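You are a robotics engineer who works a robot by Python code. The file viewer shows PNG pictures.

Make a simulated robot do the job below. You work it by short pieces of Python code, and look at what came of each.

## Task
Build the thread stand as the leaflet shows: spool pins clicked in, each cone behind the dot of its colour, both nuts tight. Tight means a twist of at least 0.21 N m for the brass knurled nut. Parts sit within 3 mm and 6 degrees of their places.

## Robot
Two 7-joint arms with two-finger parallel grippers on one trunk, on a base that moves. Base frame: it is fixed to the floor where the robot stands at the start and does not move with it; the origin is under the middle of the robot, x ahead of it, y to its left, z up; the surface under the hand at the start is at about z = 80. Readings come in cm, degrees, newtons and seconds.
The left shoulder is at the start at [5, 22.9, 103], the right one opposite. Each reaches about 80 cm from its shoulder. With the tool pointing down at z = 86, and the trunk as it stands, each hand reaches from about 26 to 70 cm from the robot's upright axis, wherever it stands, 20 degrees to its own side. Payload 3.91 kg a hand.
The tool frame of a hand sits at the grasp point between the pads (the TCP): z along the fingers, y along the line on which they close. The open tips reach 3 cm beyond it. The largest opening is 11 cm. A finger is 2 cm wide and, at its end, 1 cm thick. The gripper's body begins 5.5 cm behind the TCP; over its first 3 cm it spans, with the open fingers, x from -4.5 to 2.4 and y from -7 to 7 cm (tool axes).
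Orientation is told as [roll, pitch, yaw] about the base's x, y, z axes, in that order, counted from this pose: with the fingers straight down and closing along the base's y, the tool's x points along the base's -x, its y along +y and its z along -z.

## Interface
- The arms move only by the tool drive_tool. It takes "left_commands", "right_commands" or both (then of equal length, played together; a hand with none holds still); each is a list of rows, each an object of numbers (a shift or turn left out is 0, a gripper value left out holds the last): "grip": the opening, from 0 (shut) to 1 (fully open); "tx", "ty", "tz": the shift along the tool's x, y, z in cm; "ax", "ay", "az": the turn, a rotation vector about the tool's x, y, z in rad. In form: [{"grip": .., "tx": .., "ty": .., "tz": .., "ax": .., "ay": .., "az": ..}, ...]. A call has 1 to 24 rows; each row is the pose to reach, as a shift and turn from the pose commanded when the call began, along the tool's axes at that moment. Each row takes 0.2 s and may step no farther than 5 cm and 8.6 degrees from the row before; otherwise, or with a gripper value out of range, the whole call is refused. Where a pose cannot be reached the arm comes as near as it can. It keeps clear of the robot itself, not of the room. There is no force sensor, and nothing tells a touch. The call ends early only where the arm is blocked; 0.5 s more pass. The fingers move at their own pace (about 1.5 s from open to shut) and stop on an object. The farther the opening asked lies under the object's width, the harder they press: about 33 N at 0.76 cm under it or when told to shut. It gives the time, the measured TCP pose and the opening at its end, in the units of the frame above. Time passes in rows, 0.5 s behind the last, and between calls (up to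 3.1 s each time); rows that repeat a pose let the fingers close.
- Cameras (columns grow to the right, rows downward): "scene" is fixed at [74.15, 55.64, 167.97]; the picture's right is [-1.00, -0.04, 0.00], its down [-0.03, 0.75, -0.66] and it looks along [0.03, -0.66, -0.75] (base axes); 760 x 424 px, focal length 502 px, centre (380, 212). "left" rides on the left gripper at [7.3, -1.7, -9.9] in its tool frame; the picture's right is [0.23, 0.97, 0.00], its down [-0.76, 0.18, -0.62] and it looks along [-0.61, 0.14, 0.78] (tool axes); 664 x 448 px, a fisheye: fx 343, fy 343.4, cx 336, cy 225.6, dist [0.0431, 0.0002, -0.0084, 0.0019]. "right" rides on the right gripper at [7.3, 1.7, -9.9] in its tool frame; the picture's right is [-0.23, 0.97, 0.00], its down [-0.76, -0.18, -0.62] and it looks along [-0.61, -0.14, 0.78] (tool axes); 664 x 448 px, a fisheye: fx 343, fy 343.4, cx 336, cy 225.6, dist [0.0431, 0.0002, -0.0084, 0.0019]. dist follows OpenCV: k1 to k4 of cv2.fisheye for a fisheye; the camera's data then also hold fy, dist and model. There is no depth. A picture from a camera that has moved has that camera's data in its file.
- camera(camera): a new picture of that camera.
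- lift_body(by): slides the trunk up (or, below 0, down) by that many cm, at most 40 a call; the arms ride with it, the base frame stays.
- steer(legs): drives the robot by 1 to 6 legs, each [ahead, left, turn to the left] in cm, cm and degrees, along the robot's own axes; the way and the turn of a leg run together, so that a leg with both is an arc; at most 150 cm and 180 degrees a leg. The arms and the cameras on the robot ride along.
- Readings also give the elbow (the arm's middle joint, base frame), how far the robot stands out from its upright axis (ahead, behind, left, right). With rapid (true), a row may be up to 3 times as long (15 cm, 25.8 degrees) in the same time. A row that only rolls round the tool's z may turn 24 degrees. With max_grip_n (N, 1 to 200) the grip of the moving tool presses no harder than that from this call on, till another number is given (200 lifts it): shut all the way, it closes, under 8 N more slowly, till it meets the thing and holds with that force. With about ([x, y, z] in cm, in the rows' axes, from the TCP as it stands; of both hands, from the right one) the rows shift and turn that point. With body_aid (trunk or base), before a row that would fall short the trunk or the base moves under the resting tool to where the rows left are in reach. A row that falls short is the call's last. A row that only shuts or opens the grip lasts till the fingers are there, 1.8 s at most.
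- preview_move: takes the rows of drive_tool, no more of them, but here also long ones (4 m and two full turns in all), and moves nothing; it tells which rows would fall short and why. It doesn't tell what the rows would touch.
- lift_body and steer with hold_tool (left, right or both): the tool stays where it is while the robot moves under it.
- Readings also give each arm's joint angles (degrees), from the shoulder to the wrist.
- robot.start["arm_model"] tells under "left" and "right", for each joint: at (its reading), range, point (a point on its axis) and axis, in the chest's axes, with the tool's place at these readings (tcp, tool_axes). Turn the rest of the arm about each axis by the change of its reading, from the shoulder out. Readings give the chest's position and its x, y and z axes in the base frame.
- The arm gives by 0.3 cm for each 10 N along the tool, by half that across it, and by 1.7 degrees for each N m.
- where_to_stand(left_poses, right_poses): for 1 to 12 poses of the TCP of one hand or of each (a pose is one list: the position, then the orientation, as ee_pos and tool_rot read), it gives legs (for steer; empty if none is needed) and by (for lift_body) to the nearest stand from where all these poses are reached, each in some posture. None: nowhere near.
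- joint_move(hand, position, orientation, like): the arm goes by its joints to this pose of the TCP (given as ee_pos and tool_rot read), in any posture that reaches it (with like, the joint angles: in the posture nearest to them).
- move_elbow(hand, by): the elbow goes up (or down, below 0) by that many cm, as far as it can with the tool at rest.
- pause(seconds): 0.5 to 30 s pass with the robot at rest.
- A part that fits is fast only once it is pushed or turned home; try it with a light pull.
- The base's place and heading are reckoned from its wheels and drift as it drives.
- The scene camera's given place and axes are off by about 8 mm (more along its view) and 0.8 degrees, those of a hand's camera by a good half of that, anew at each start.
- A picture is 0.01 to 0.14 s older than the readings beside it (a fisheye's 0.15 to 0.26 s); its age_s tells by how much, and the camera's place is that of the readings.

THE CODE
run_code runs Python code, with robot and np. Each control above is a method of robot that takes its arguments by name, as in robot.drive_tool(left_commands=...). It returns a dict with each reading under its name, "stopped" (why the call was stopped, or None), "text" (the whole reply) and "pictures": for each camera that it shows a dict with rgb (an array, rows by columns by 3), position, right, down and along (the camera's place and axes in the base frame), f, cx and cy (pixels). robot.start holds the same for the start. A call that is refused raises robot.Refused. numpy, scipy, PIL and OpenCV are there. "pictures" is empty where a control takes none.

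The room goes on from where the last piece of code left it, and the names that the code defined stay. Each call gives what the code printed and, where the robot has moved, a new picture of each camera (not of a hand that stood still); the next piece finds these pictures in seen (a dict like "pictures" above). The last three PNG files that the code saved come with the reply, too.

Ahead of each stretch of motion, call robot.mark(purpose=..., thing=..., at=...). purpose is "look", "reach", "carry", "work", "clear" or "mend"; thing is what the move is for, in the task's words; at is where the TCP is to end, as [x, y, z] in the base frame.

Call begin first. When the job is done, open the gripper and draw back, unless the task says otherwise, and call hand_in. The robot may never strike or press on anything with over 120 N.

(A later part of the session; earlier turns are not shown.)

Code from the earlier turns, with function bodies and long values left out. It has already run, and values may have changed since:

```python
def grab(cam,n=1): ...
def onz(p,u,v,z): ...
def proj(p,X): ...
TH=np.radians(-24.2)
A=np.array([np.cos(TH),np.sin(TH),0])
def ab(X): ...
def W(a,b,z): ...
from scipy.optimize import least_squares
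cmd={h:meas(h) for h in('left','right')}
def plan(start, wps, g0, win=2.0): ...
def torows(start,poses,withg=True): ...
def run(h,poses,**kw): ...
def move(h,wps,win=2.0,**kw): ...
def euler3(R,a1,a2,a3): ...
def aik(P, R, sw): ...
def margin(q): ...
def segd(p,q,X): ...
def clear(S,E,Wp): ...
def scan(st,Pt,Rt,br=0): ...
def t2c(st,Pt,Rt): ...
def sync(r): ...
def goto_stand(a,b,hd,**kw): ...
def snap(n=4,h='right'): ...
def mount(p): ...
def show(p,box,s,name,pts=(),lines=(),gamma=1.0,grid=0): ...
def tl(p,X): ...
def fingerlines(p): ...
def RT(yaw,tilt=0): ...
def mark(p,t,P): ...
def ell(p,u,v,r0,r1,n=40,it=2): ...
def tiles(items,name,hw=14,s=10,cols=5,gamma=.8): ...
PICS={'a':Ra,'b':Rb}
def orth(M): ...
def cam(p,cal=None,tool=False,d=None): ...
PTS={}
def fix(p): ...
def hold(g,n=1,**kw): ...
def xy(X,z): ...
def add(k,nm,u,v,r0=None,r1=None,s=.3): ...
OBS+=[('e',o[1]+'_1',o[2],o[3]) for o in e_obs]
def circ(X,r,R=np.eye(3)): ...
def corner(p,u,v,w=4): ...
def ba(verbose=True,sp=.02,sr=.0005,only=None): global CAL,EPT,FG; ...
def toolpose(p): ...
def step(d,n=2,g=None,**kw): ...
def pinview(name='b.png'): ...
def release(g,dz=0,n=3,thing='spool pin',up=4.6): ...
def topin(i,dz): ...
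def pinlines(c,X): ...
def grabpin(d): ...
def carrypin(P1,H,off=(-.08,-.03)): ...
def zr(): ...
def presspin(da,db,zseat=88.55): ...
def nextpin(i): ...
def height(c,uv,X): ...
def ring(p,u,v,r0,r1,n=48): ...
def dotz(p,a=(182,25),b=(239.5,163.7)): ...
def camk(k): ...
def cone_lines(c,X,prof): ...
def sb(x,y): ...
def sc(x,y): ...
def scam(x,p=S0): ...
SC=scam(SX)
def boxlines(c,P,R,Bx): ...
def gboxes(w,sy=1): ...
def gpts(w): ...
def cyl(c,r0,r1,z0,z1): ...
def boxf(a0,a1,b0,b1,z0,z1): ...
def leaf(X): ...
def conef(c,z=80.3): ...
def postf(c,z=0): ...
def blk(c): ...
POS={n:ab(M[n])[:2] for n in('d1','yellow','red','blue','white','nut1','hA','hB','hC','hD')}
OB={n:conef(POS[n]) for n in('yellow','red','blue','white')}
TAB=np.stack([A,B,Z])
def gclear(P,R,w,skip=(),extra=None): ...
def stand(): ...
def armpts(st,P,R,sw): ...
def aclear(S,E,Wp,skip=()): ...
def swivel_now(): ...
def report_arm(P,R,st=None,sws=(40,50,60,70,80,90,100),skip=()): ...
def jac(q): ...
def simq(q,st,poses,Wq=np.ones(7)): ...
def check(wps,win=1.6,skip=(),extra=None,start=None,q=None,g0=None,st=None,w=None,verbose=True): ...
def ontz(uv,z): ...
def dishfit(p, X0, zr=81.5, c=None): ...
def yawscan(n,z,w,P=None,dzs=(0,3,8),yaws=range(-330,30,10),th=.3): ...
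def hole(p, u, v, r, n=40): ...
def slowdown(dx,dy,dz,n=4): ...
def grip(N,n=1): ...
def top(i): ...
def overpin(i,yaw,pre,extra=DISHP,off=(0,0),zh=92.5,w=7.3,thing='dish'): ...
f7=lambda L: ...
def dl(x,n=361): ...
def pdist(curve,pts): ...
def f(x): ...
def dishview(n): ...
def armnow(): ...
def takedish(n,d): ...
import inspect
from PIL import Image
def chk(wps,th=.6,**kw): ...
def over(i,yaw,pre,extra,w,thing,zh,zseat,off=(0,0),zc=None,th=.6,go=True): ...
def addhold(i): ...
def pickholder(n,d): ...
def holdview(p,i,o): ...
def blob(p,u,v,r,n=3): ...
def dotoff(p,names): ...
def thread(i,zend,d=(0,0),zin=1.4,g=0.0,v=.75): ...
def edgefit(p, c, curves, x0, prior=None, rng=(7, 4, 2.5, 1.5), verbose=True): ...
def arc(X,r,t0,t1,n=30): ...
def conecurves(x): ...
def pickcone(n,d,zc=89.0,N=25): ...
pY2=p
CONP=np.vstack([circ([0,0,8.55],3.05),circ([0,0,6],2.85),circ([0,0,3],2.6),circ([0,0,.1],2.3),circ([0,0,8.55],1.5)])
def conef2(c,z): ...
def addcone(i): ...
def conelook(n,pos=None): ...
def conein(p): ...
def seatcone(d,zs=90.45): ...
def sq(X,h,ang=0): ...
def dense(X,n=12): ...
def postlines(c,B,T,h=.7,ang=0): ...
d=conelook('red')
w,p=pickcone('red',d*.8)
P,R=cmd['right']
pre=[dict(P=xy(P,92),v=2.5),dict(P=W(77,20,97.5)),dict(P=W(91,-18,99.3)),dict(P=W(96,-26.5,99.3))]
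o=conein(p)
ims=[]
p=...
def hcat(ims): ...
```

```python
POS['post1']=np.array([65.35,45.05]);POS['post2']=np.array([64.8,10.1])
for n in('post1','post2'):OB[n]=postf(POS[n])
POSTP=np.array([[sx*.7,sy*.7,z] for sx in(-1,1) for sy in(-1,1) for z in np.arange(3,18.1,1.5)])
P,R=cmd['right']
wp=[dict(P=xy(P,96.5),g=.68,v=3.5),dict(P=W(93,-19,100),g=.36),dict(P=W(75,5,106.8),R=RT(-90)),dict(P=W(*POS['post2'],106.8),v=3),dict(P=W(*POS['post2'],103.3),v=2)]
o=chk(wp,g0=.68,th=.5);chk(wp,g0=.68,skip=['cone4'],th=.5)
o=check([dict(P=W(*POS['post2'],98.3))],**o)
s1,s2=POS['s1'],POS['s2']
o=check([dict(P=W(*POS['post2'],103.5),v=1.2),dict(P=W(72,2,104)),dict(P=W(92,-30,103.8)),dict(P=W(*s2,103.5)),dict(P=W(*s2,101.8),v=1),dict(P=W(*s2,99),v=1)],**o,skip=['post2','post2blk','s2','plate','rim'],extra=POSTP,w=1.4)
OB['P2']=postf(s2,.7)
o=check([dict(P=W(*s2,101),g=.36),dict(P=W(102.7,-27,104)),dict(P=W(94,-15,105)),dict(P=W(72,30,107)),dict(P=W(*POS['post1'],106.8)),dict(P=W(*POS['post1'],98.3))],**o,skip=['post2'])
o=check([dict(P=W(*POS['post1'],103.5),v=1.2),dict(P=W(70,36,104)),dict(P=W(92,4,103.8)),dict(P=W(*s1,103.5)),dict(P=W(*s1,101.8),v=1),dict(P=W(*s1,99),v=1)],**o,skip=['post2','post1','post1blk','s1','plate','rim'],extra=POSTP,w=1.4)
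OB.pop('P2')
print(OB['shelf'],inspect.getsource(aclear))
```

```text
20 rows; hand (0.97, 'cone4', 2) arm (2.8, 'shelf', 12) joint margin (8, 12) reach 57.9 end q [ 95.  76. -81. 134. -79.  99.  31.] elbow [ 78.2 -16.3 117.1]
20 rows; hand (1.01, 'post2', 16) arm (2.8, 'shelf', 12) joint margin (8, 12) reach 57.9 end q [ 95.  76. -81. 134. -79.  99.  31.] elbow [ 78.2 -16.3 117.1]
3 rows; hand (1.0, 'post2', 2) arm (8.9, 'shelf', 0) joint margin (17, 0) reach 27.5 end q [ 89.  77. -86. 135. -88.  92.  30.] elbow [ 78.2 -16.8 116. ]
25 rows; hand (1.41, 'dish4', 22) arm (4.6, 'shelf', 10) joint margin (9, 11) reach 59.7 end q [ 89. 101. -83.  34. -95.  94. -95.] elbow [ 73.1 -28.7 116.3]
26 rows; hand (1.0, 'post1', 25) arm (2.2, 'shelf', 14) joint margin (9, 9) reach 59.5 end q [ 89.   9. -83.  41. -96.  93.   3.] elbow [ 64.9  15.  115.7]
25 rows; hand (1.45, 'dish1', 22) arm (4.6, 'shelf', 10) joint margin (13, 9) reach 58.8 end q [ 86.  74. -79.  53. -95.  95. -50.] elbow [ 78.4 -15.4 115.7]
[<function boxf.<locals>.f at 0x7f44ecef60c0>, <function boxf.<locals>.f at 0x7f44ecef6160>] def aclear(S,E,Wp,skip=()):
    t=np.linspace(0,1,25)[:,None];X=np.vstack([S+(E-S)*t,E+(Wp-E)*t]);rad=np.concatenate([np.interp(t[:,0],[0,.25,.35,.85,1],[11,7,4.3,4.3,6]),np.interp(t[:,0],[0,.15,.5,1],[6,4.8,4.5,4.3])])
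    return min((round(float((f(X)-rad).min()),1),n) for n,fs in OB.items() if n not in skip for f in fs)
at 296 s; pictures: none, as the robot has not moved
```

```python
P,R=cmd['right']
wp=[dict(P=xy(P,96.8),g=.68,v=3.5),dict(P=W(93,-20,100),g=.42),dict(P=W(70,-1,103.3),R=RT(-90)),dict(P=W(64.8,4.5,103.3),v=3.5),dict(P=W(*POS['post2'],103.3),v=2.5)]
o=chk(wp,g0=.68,th=.5);chk(wp,g0=.68,skip=['cone4'],th=1.2)
print([ (round(v['range'][0]),round(v['range'][1])) for v in robot.start['arm_model']['right']['joints']] if 'joints' in robot.start['arm_model']['right'] else robot.start['arm_model']['right'])
rows=torows(cmd['right'],plan(cmd['right'],wp,.68,1.6));print(robot.preview_move(right_commands=rows)['text'])
```

```text
19 rows; hand (1.09, 'cone4', 2) arm (6.4, 'shelf', 10) joint margin (13, 10) reach 57.9 end q [ 96.  76. -82. 134. -79.  99.  31.] elbow [ 78.2 -16.3 117.2]
19 rows; hand (1.59, 'post2', 17) arm (6.4, 'shelf', 10) joint margin (13, 10) reach 57.9 end q [ 96.  76. -82. 134. -79.  99.  31.] elbow [ 78.2 -16.3 117.2]
{'at': [-16.76, 136.98, 38.71, 91.09, -44.46, 99.79, -151.5], 'range': [[-66.0, 170.0], [-23.0, 147.0], [-147.0, 147.0], [2.0, 144.0], [-164.0, 164.0], [-115.0, 115.0], [-172.0, 172.0]], 'point': [[5.0, -16.46, 0.0], [5.0, -22.9, 0.0], [6.96, -29.25, 6.51], [13.28, -43.14, 22.07], [22.04, -39.97, 25.11], [39.71, -30.38, 28.58], [39.71, -30.38, 23.08]], 'axis': [[0.0, -1.0, 0.0], [-0.9575, 0.0, 0.2884], [0.2108, -0.6823, 0.7], [-0.4453, 0.5705, 0.6901], [0.866, 0.4701, 0.1702], [-0.477, 0.8789, -0.0001], [0.0002, 0.0, -1.0]], 'slides': [False, False, False, False, False, False, False], 'tcp': [39.72, -30.38, 9.58], 'tool_axes': [[-1.0, 0.0001, -0.0002], [0.0001, 1.0, 0.0], [0.0002, 0.0, -1.0]]}
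every row is in reach
at 296 s; pictures: scene
```

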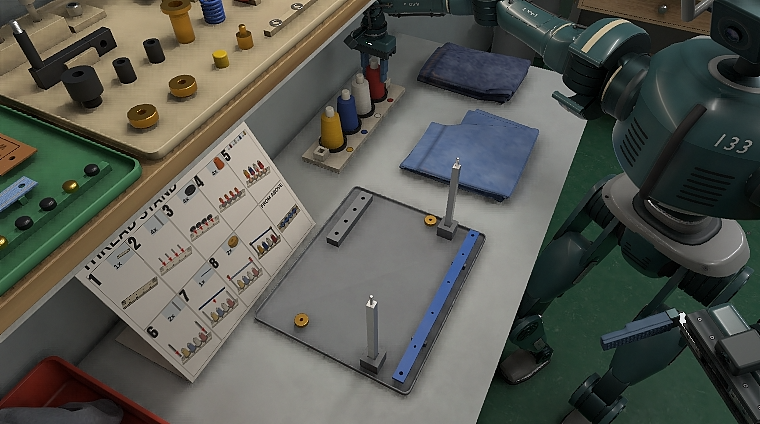

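```python
run('right',release(.68,0,n=2,thing='red cone',up=6))
mark('reach','square post',W(*POS['post2'],98.3))
move('right',wp,win=1.6)
p=snap(8);c=cam(p);print(ab(c['P']));p['ep']=5;PICS['Lp2']=p
show(p,(220,0,440,320),4,'a.png',lines=postlines(c,W(*POS['post2'],83.1),W(*POS['post2'],100.4))+[proj(c,dense(sq(W(*POS['post2'],83.1),1.75)))],grid=20,gamma=.8)
show(p,(280,140,370,260),9,'b.png',grid=10,gamma=.9)
```

```text
t=296.9 right abz=[102.76 -27.55  90.48] rpy=[0.0, 0.0, -119.2] w=7.46 err(abz)=[-0.08  0.05 -0.02] erot=[0. 0. 0.] q=[94.0, 100.0, -109.8, 45.5, -79.3, 78.3, -78.8] elbow=[ 73.44 -28.8  115.13] chest=[ 25.19  -4.75 116.  ] stop=None
t=301.1 right abz=[ 64.77  10.04 103.34] rpy=[0.1, 0.0, -114.2] w=4.66 err(abz)=[-0.03 -0.06  0.04] erot=[-0.04 -0.09 -0.  ] q=[94.9, 74.8, -81.4, 133.5, -79.7, 98.7, 31.3] elbow=[ 78.37 -16.12 117.55] chest=[ 25.2   -4.66 116.17] stop=None
[ 64.7   10.01 103.21]
at 301 s; pictures: scene, right, a.png, b.png
```

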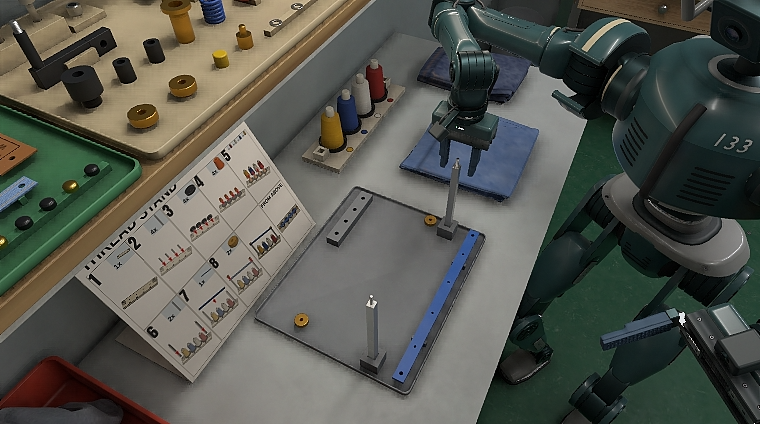

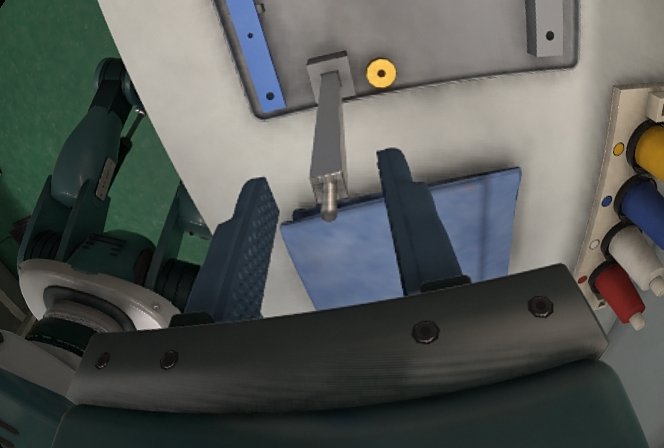

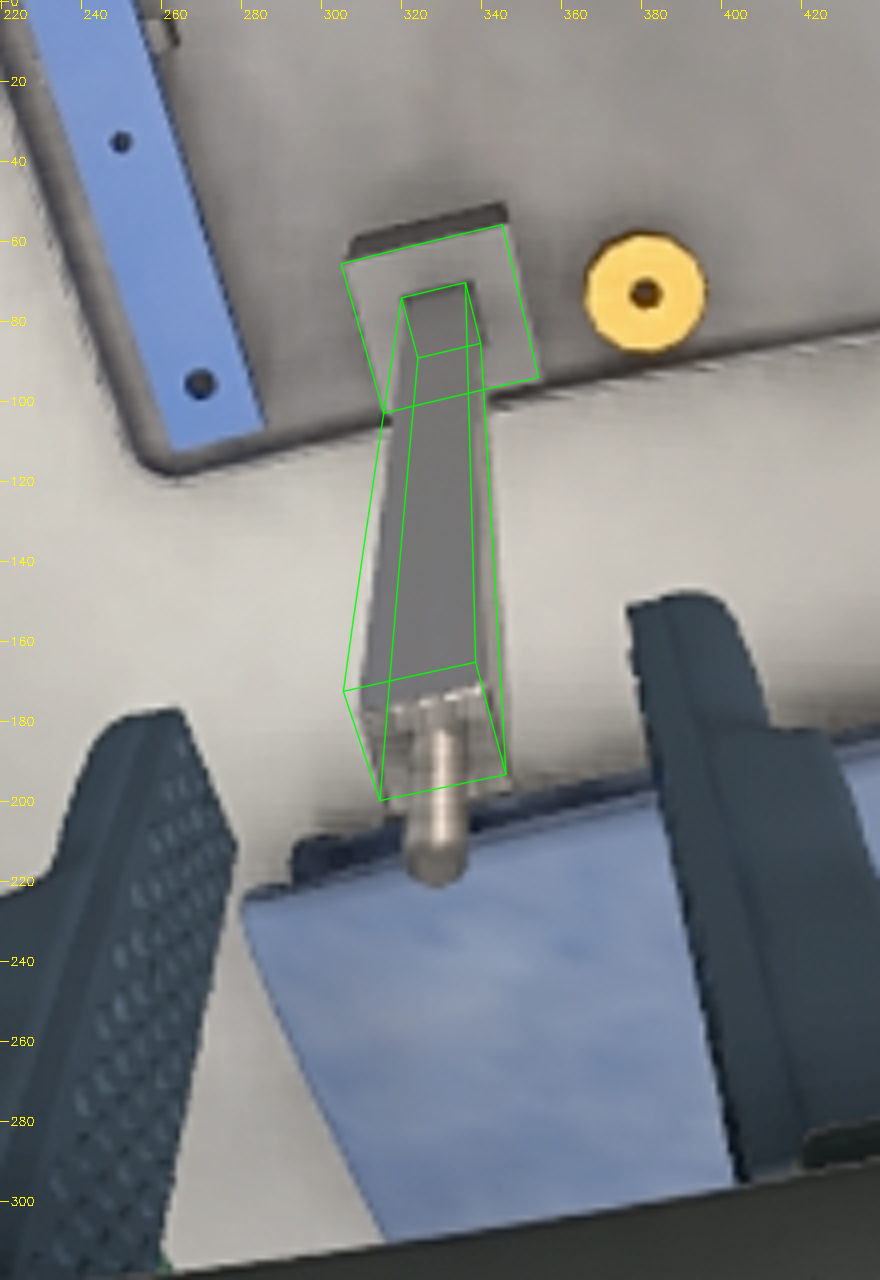

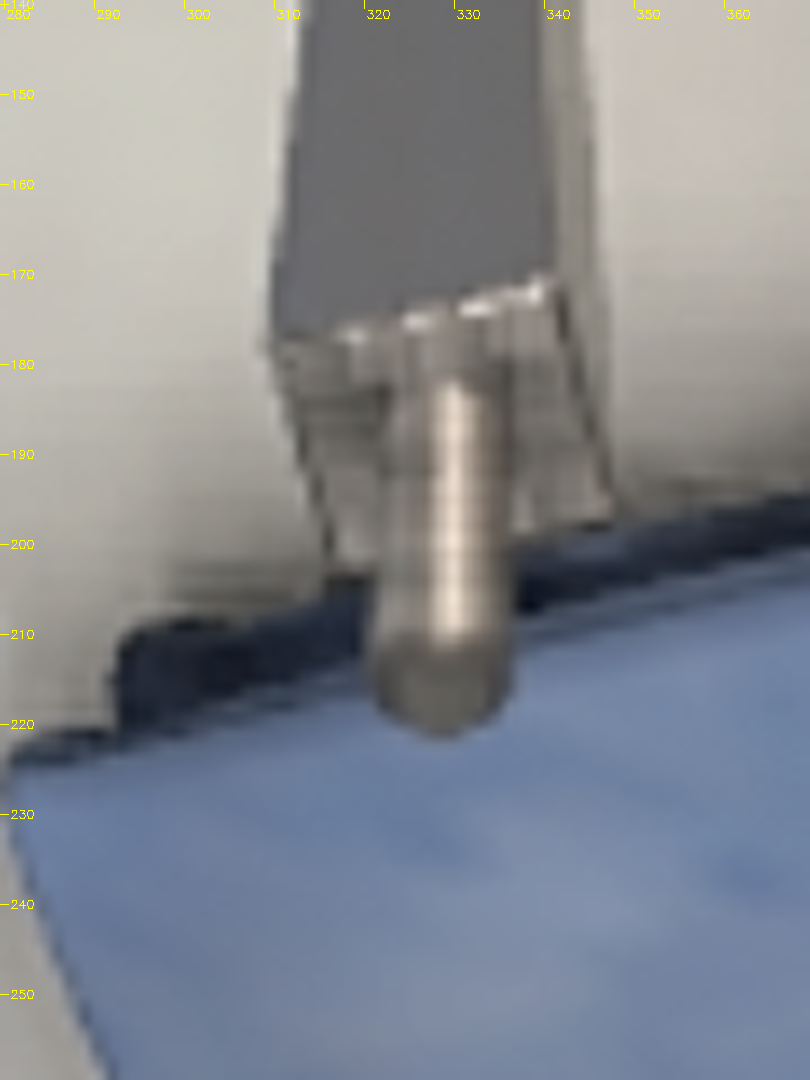

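```python
for z in(100.2,100.4,100.6):
    C=np.array([ab(onz(c,*uv,z)) for uv in[(309.6,178),(341.3,171),(348,197),(316.5,204)]]);print(z,C.mean(0),np.linalg.norm(C-np.roll(C,1,0),axis=1),np.degrees(np.arctan2(*(C[1]-C[0]+C[2]-C[3])[[1,0]])))
for z in(102.2,102.4,102.7):print(z,ab(onz(c,328.6,215.6,z)))
cY=cam(PICS['Y']);show(PICS['Y'],(0,390,70,448),12,'a.png',grid=10,pts=[proj(cY,W(64.8,10.1,z)) for z in(100.4,101,101.5)])
```

```text
100.2 [ 64.82   9.72 100.2 ] [1.36 1.38 1.34 1.44] 0.6758719743267395
100.4 [ 64.85   9.84 100.4 ] [1.34 1.36 1.32 1.42] 0.6758719743266531
100.6 [ 64.89   9.96 100.6 ] [1.32 1.33 1.3  1.4 ] 0.675871974326642
102.2 [ 64.83   9.71 102.2 ]
102.4 [ 64.87   9.85 102.4 ]
102.7 [ 64.93  10.07 102.7 ]
at 301 s; pictures: a.png
```

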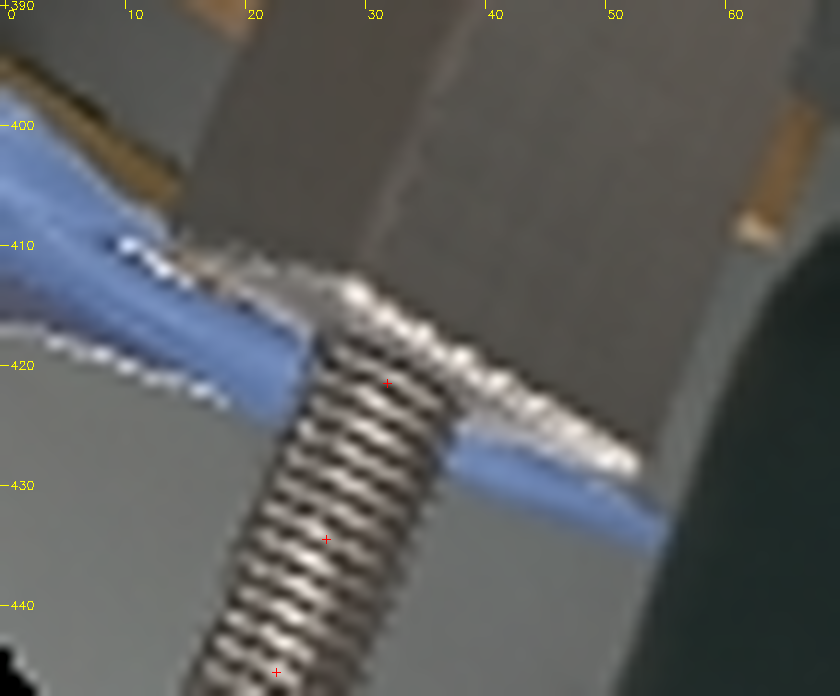

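```python
P,R=cmd['right'];P1=P+W(.11,-.1,0);e0=zr()-P[2]
run('right',[(xy(P1,z),R,g) for z,g in((102.2,.36),(100.7,.3),(99.4,.3),(98.6,.3),(98.3,.3))])
if zr()-98.3-e0>.35: raise RuntimeError('blocked')
w=grip(40);p=snap(8);c=cam(p);p['ep']=5;PICS['Gp2']=p;print(w,ab(c['P']))
show(p,(240,40,420,330),4,'a.png',lines=[proj(c,dense(sq(W(*POS['post2'],83.1),1.75)))],grid=20,gamma=.8)
```

```text
t=302.6 right abz=[64.79 10.04 98.22] rpy=[0.1, 0.0, -114.2] w=3.34 err(abz)=[-0.12  0.04 -0.08] erot=[-0.04 -0.09 -0.  ] q=[87.9, 75.9, -85.3, 134.6, -88.6, 92.2, 30.5] elbow=[ 78.12 -16.75 116.04] chest=[ 25.2   -4.66 116.17] stop=None
t=303.3 right abz=[64.81 10.05 98.21] rpy=[0.2, 0.0, -114.2] w=1.35 err(abz)=[-0.1   0.05 -0.09] erot=[-0.08 -0.18 -0.  ] q=[87.9, 75.9, -85.4, 134.6, -88.6, 92.2, 30.5] elbow=[ 78.12 -16.75 116.04] chest=[ 25.2   -4.66 116.17] stop=None
1.35 [64.87 10.02 98.15]
at 303 s; pictures: scene, right, a.png
```

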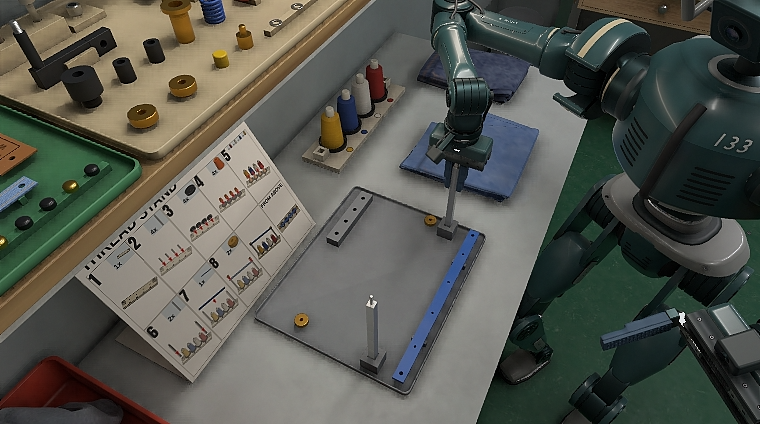

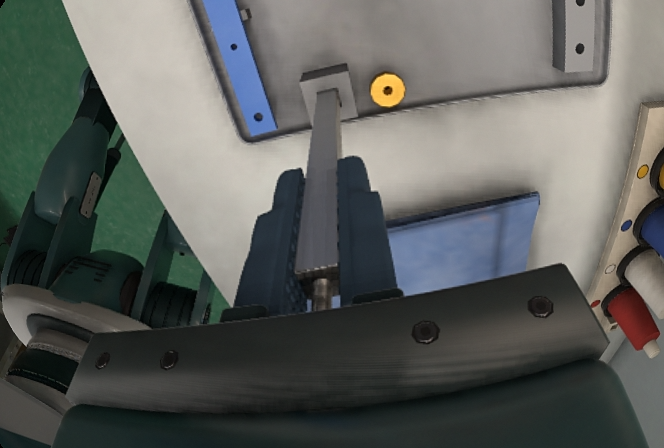

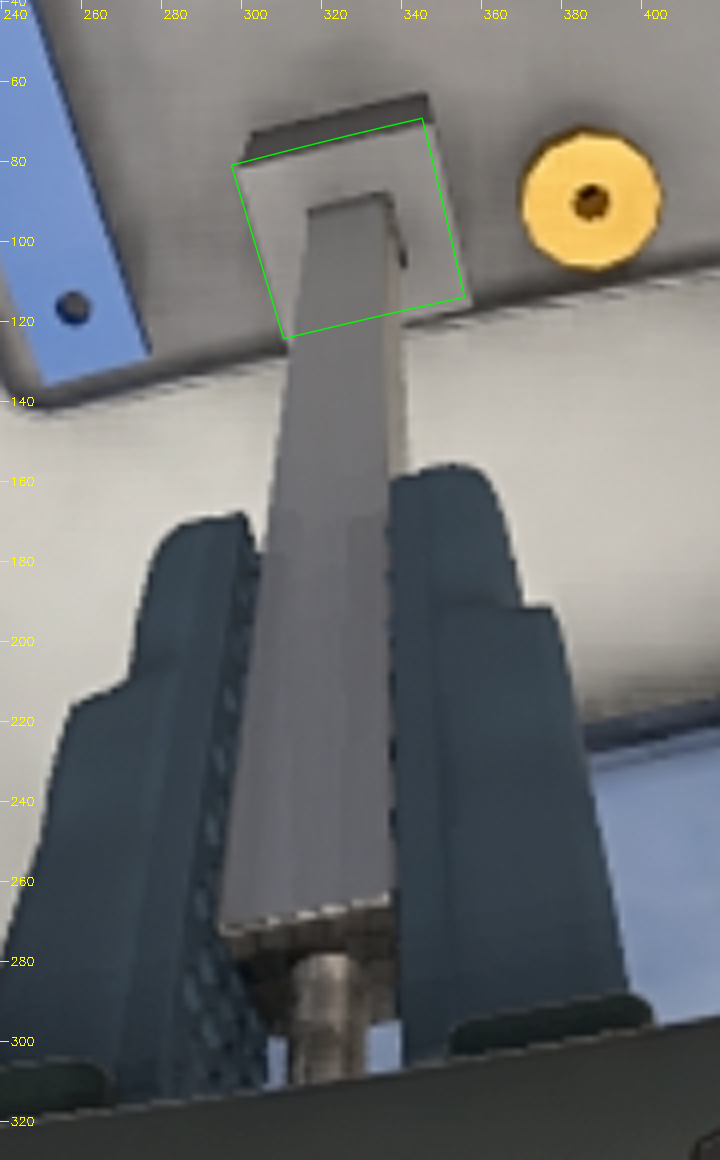

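```python
P,R=cmd['right'];e0=zr()-P[2]
mark('carry','square post',W(*POS['s2'],99))
run('right',[(xy(P,z),R,0) for z in(98.6,99.3,100.2,101.2,102.3,103.4)])
print(zr()-103.4-e0)
p=snap(8);c=cam(p);p['ep']=5;PICS['Up2']=p
show(p,(290,40,370,120),10,'a.png',grid=10,gamma=.8)
ps=grab('scene',6);show(ps,(410,130,500,250),8,'b.png',gamma=.8,grid=10,pts=[proj(SC,W(*POS['post2'],z)) for z in(83.1,85,86,87)])
```

```text
t=305.1 right abz=[ 64.81  10.02 103.43] rpy=[0.1, 0.0, -114.2] w=1.35 err(abz)=[-0.1   0.02  0.03] erot=[-0.04 -0.09 -0.  ] q=[93.5, 74.8, -79.4, 133.1, -79.7, 99.5, 31.0] elbow=[ 78.08 -16.23 117.08] chest=[ 25.21  -4.65 116.17] stop=None
0.12000000000000455
at 305 s; pictures: scene, right, a.png, b.png
```

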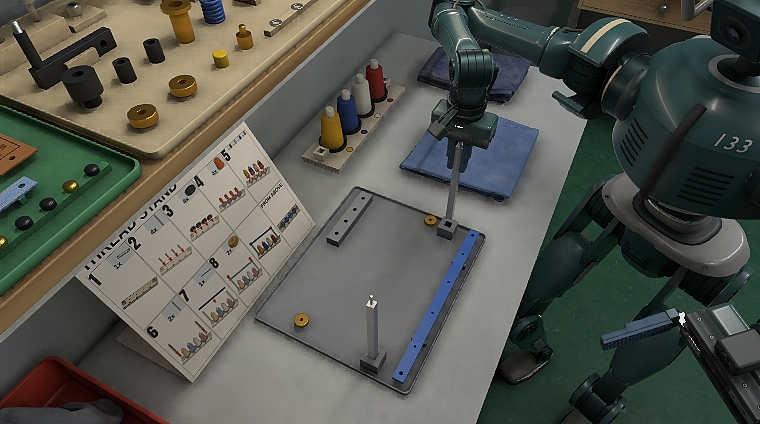

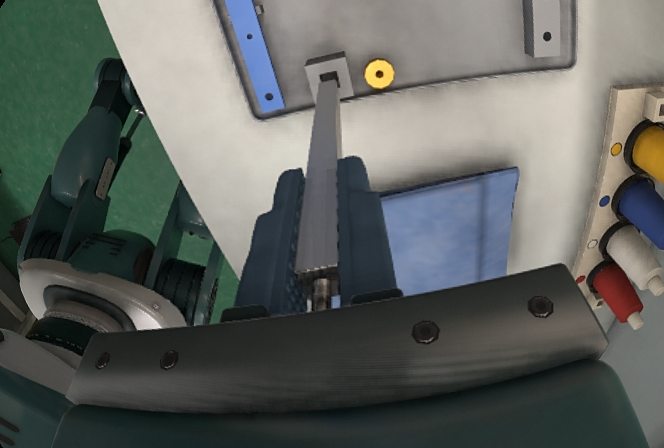

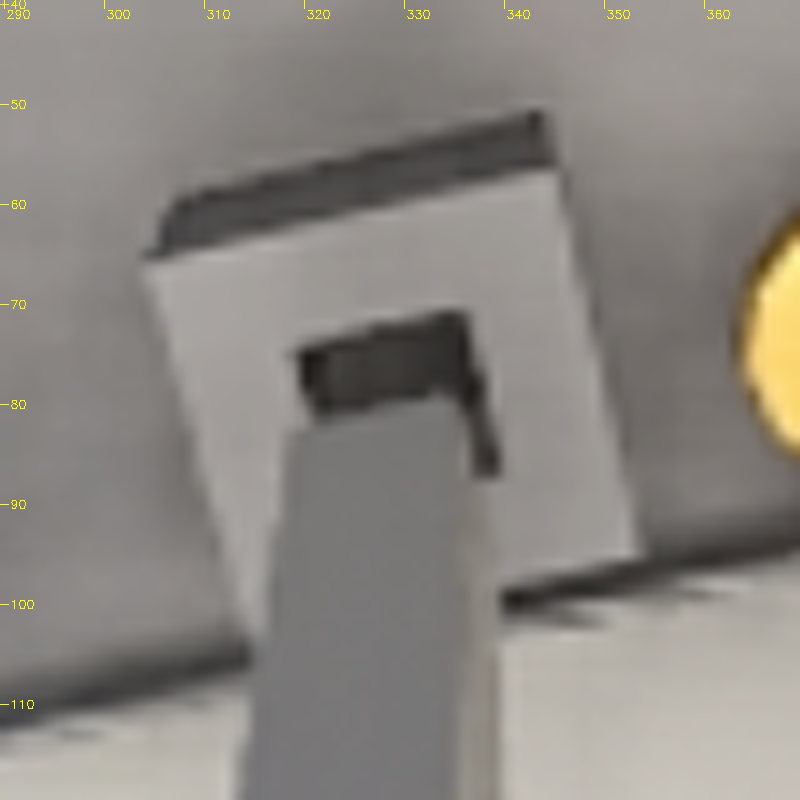

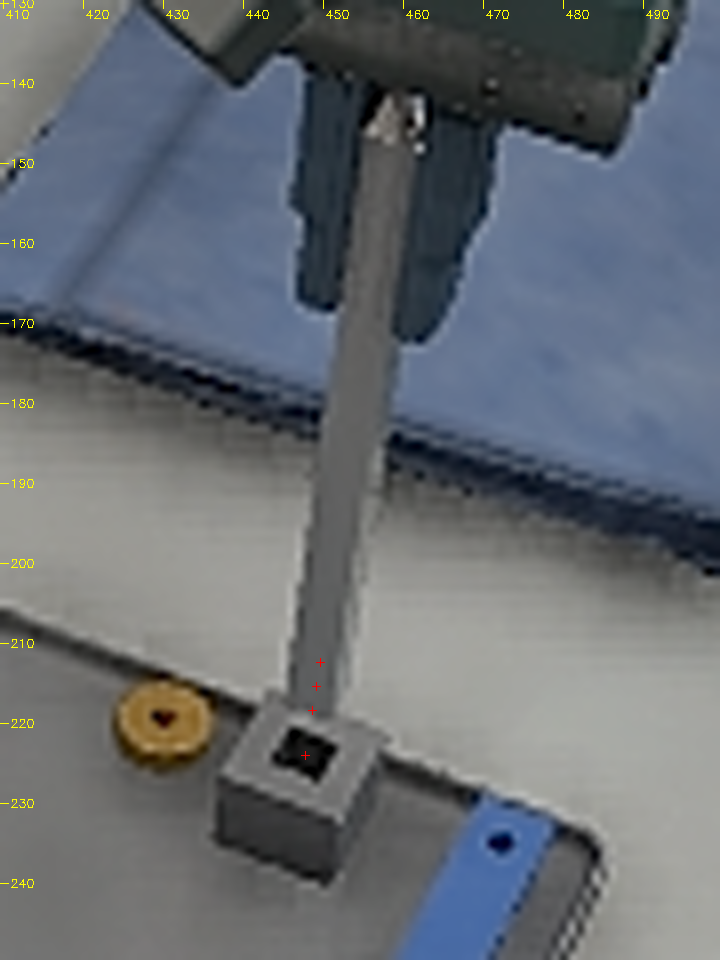

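```python
def postcurves(x,zs=(4,15),h=.68):
    # x: x0,y0 (at tool z=0), sx,sy (slopes), zb (lower end), zt (shaft top)
    x0,y0,sx,sy,zb,zt=x[:6];A=lambda z,dx,dy:np.array([x0+sx*z+dx,y0+sy*z+dy,z])
    L=lambda P,Q,n=20:np.linspace(P,Q,n)
    return [L(A(zs[0],h,-h),A(zs[1],h,-h),30),L(A(zs[0]+1,-h,h),A(zs[1]-2,-h,h),20),L(A(zb,h,-.4),A(zb,h,.4),12),L(A(zt,h,-.5),A(zt,h,.5),12),L(A(-1.8,h,-h),A(2,h,-h),12)]
ctU=cam(PICS['Up2'],tool=True)
show(PICS['Up2'],(280,60,370,300),5,'a.png',lines=[proj(ctU,X) for X in postcurves([-.1,0,0,0,17.7,-2.2])],grid=10,gamma=.8)
show(PICS['Gp2'],(300,70,360,130),12,'b.png',grid=10,gamma=.8)
```

```text
at 305 s; pictures: a.png, b.png
```

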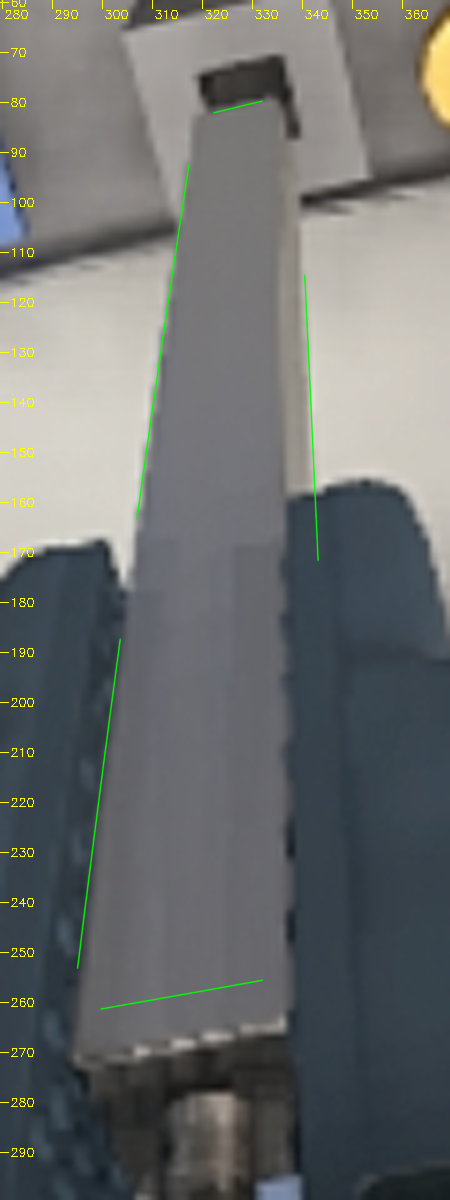

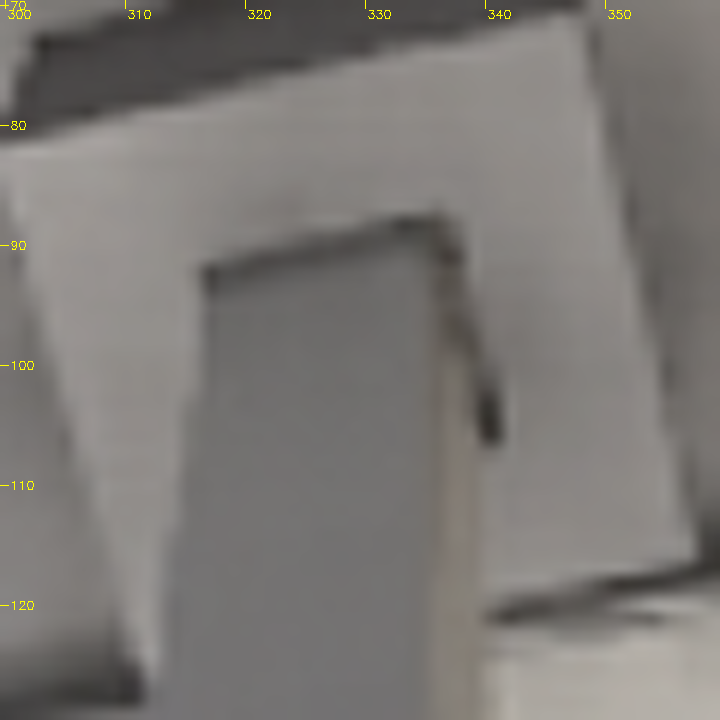

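```python
G=PICS['Gp2'];cG=cam(G);zt=cG['P'][2]-83.1
H=np.array([ontz(uv,zt) for uv in[(316.2,91.8),(336.7,87.0),(341.3,106.5)]]);print(zt,H,np.linalg.norm(H[1]-H[0]),np.linalg.norm(H[2]-H[1]),(H[0]+H[2])/2)
B=np.array([ontz(uv,zt) for uv in[(299,82),(348.3,69.8),(358,116.3)]]);print(B,np.linalg.norm(B[1]-B[0]),np.linalg.norm(B[2]-B[1]),(B[0]+B[2])/2)
hc=(H[0]+H[2])/2
pr=lambda x:[(x[0]+x[2]*zt-(hc[0]-.07))*30,(x[5]+2.2)*10,x[1]*5]
xp,E=edgefit(PICS['Up2'],ctU,lambda x:postcurves(x,h=x[6]),[-.35,0,.01,0,17.7,-2.2,.66],prior=pr,rng=(3,2,1.5))
print(xp.round(3),'lower end',xp[0]+xp[2]*xp[4],xp[1]+xp[3]*xp[4],xp[4])
show(PICS['Up2'],(280,60,370,300),5,'a.png',lines=[proj(ctU,X) for X in postcurves(xp,h=xp[6])],grid=10,gamma=.8)
for k in PTS:
    if k[:2] in('s1','s2','pc'):print(k,ab(PTS[k]))
```

```text
15.050570617306036 [[ 0.63 -0.75 15.05]
 [ 0.62  0.77 15.05]
 [-0.92  0.75 15.05]] 1.5235903290018882 1.538869693672835 [-0.14 -0.   15.05]
[[ 1.67 -1.75 15.05]
 [ 1.67  1.87 15.05]
 [-1.96  1.78 15.05]] 3.618329620695469 3.638526785707494 [-0.15  0.02 15.05]
fit [-0.52 -0.12  0.02  0.   18.03 -2.21  0.7 ] med res 0.21
[-0.52 -0.12  0.02  0.   18.03 -2.21  0.7 ] lower end -0.15211825357359798 -0.06314070326686672 18.029849707978848
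Traceback (most recent call last):
  File "code132", line 10, in <module>
    if k[:2] in('s1','s2','pc'):print(k,ab(PTS[k]))
                                        ~~^^^^^^^^
  File "code3", line 5, in ab
    def ab(X): X=np.asarray(X,float);return np.array([X@A,X@B,X[2]])
                                            ~~~~~~~~^^^^^^^^^^^^^^^^
ValueError: setting an array element with a sequence. The requested array has an inhomogeneous shape after 1 dimensions. The detected shape was (3,) + inhomogeneous part.
at 305 s; pictures: a.png
```

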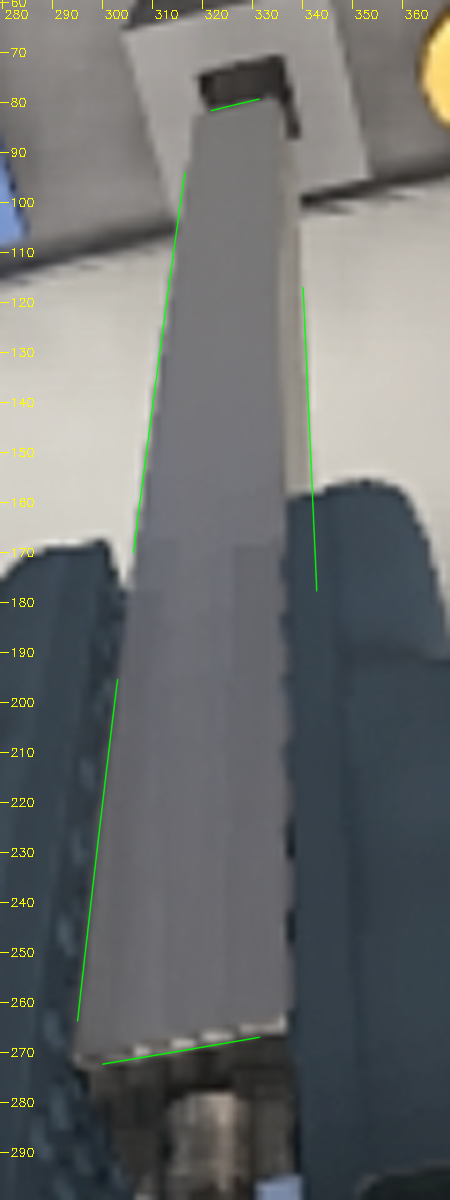

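```python
B=np.array([-np.sin(TH),np.cos(TH),0.]);print(A,B,TAB,ab(W(1,2,3)),ab(cmd['right'][0]))
for k in PTS:print(k,ab(PTS[k]),end='; ')
print(); print([(k,PICS[k].get('ep')) for k in PICS],len(OBS))
```

```text
[ 0.91 -0.41  0.  ] [0.41 0.91 0.  ] [[ 0.91 -0.41  0.  ]
 [ 0.41  0.91  0.  ]
 [ 0.    0.    1.  ]] [1. 2. 3.] [ 64.91  10.   103.4 ]
barh [59.06 15.63 82.14]; cloth [55.18 -4.19 82.79]; d4 [65.69 15.72 80.53]; h1 [102.64  -3.57  81.24]; pc1 [107.39   4.28  81.24]; pc2 [96.38  4.19 81.24]; pin1 [85.86 10.78 88.65]; ydot [97.64 -3.58 81.26]; barh2 [59.    9.84 82.14]; d2 [76.49 20.46 80.52]; pin2 [85.92 14.79 88.65]; rack1 [85.85 10.82 82.1 ]; h2 [102.67 -11.56  81.25]; h3 [102.69 -19.57  81.25]; s1a [101.86   2.97  83.47]; s1b [103.36   2.97  83.47]; s1c [103.36   1.5   83.46]; s1d [101.86   1.48  83.47]; bdot [ 97.67 -11.59  81.24]; d3 [76.57 28.96 80.52]; h4 [102.72 -27.57  81.25]; nut2 [69.24  9.29 81.5 ]; pin3 [85.97 18.8  88.64]; pin4 [86.01 22.79 88.65]; t2 [102.62 -11.56  88.66]; t3 [102.78 -19.6   88.62]; pc3 [107.52 -35.35  81.25]; rdot [ 97.71 -27.6   81.24]; s2a [101.99 -32.63  83.47]; t4 [102.76 -27.73  88.67]; wdot [ 97.68 -19.59  81.24]; t4old [102.74 -27.69  88.93]; s2b [103.56 -32.91  83.16]; d2n [78.48 18.92 80.52]; hD [86.8  28.12 84.14]; rack2 [85.91 14.83 82.1 ]; rack3 [85.96 18.83 82.1 ]; rack4 [86.03 22.84 82.11]; t1 [102.67  -3.61  88.62]; 
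[('a', 0), ('b', 0), ('c', 0), ('d', 0), ('e', 1), ('f', 1), ('i', 1), ('k', 1), ('j', 1), ('l', 1), ('m', 1), ('n', 1), ('o', 2), ('p', 2), ('r', 3), ('s', 3), ('w', 3), ('v', 3), ('x', 3), ('z', 3), ('aa', 3), ('ag', 3), ('ah', 3), ('hB', 4), ('hB2', 4), ('Y', 4), ('Lblue', 4), ('Lwhite', 4), ('Gwhite', 4), ('Lred', 5), ('Gred', 5), ('Y2', 4), ('Lp2', 5), ('Gp2', 5), ('Up2', 5)] 172
at 305 s; pictures: none, as the robot has not moved
```

```python
def pnp(p,obs,sp=.3,sr=.005,verbose=True):
    X=np.array([PTS[n] if isinstance(n,str) else n for n,_ in obs]);U=np.array([u for _,u in obs],float)
    f=lambda d:np.concatenate([((proj(cam(p,d=d),X)-U)/.35).ravel(),d[:3]/sp,d[3:]/sr])
    s=least_squares(f,np.zeros(6),loss='soft_l1',f_scale=2);sd=np.sqrt(np.diag(np.linalg.inv(s.jac.T@s.jac)));c=cam(p,d=s.x)
    if verbose: print('pnp d',ab(s.x[:3]),np.degrees(TAB@s.x[3:]),'sd',sd[:3],np.degrees(sd[3:]),'TCP',ab(c['P']),'res',(s.fun[:-6]*.35).round(1))
    return c
def auto(p,names,c=None):
    c=c or cam(p);out=[]
    for n in names:
        u,v=proj(c,PTS[n]);rr=.85 if 'dot' in n else(.42 if 'rack' in n else .33 if n in('nut2','barh2') else .22)
        r0=np.linalg.norm(proj(c,PTS[n]+W(rr,0,0))-[u,v]);r1=np.linalg.norm(proj(c,PTS[n]+W(0,rr,0))-[u,v]);lo,hi=min(r0,r1),max(r0,r1)
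        if n in('ydot','bdot','rdot'): uv,_=blob(p,u,v,hi)
        elif n=='wdot': uv=ring(p,u,v,lo*.6,hi*1.25)
        else: uv,_,_=ell(p,u,v,lo*.3,hi*1.7,it=3)
        out.append((n,uv))
    return out
ims=[]
for k in('Gp2','Up2'):
    p=PICS[k];ob=auto(p,['barh2','barh','nut2','rack1','ydot','bdot']);ck=pnp(p,ob);p['c']=ck
    ims.append(show(p,(200,0,664,330),2,None,pts=[u for _,u in ob]))
Image.fromarray(np.vstack(ims)).save('a.png')
```

```text
pnp d [-0.13  0.26 -0.08] [-0.57 -0.11  0.13] sd [0.07 0.06 0.05] [0.2  0.21 0.08] TCP [64.74 10.28 98.07] res [  0.1   0.   -0.1  -0.    0.   -0.2  -0.1   0.2  -1.   -0.5 293.3   0.6]
pnp d [0.02 0.08 0.  ] [ 0.03 -0.01  0.12] sd [0.09 0.06 0.07] [0.14 0.21 0.05] TCP [ 64.8   10.09 103.39] res [ 0.1  0.  -0.   0.1 -0.  -0.1  0.1 -0.   0.  -0.2 -0.1  0.2]
at 305 s; pictures: a.png
```

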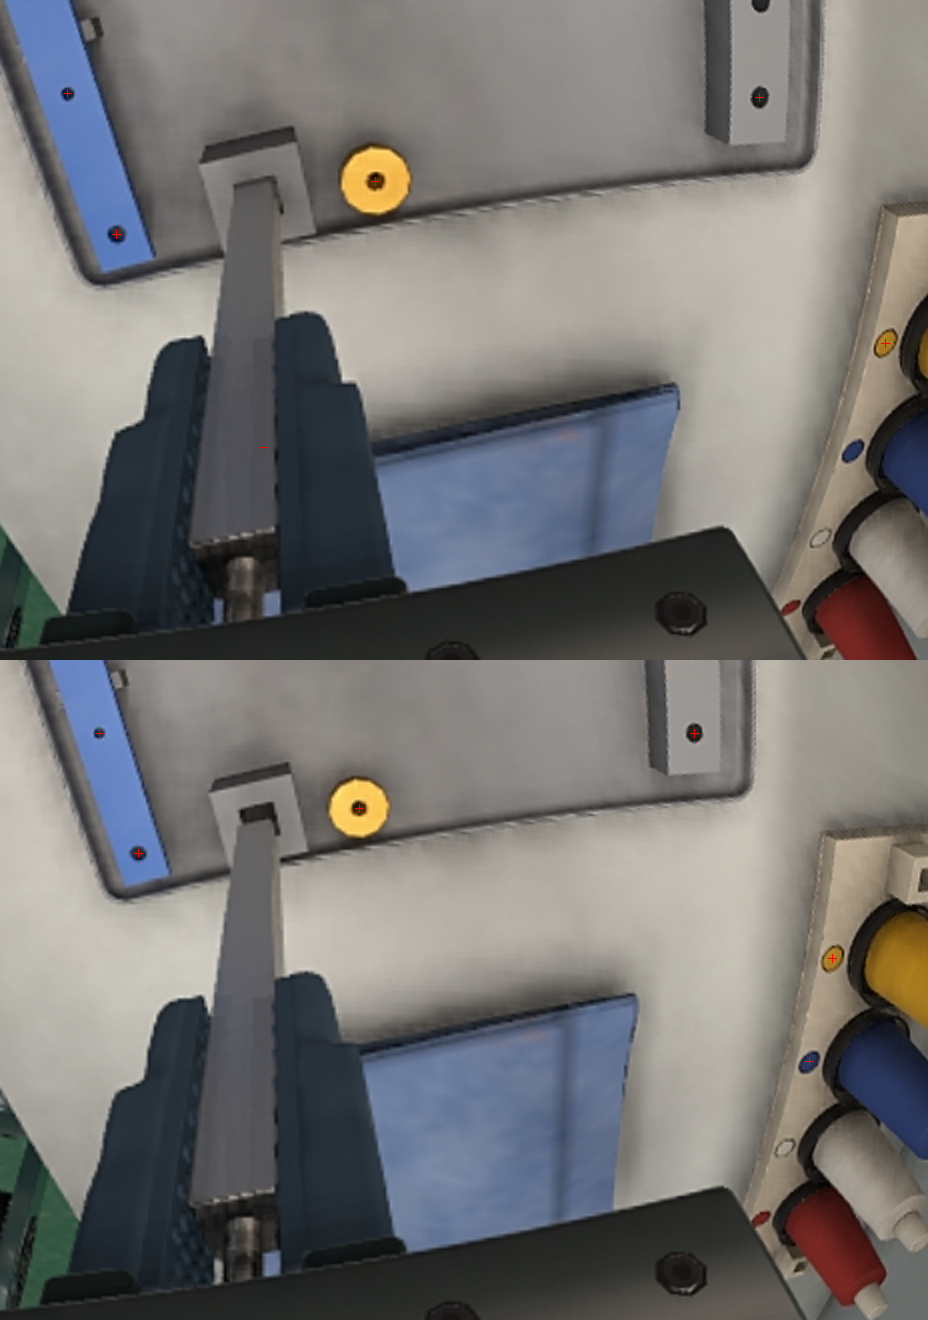

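```python
OB.pop('post2');POS['s2']=np.array([102.74,-33.38]);POS['s1']=np.array([102.61,2.23])
PE=np.array([-.11,-.06,17.85]);POSTP=np.array([[sx*.7-.1,sy*.7,z] for sx in(-1,1) for sy in(-1,1) for z in np.linspace(3,17.9,11)])
Rs=RT(-89.8);Xs=W(*POS['s2'],83.47+.65)-Rs@PE
wp=[dict(P=W(72,1,103.8)),dict(P=W(92,-30,103.6),R=Rs),dict(P=xy(Xs,103.4),v=3),dict(P=Xs,v=.8)]
chk(wp,extra=POSTP,w=1.4,skip=['s2'],th=1.0)
move('right',wp,win=1.6)
p=snap(8);c=cam(p);p['ep']=5;PICS['Hs2']=p;print(ab(c['P']))
ct=cam(p,tool=True)
show(p,(290,40,370,120),10,'a.png',grid=10,gamma=.8,lines=[proj(c,dense(sq(W(*POS['s2'],83.47),.75)))])
show(p,(0,0,664,448),2,'b.png',grid=50,gamma=.8,pts=[proj(c,PTS[n]) for n in('rdot','wdot','pc3')])
```

```text
19 rows; hand (2.02, 'cone4', 15) arm (4.8, 'shelf', 6) joint margin (11, 6) reach 59.8 end q [  86.   99.  -71.   32. -102.   98.  -96.] elbow [ 73.4 -28.2 117.1]
t=309.3 right abz=[102.7  -33.19 101.98] rpy=[0.1, 0.0, -114.2] w=1.35 err(abz)=[-0.1   0.08  0.01] erot=[-0.04 -0.09 -0.2 ] q=[75.0, 101.1, -68.0, 35.0, -94.4, 96.5, -94.1] elbow=[ 73.11 -28.99 117.91] chest=[ 25.15  -4.62 115.76] stop=None
[102.67 -33.19 101.8 ]
at 309 s; pictures: scene, right, a.png, b.png
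```

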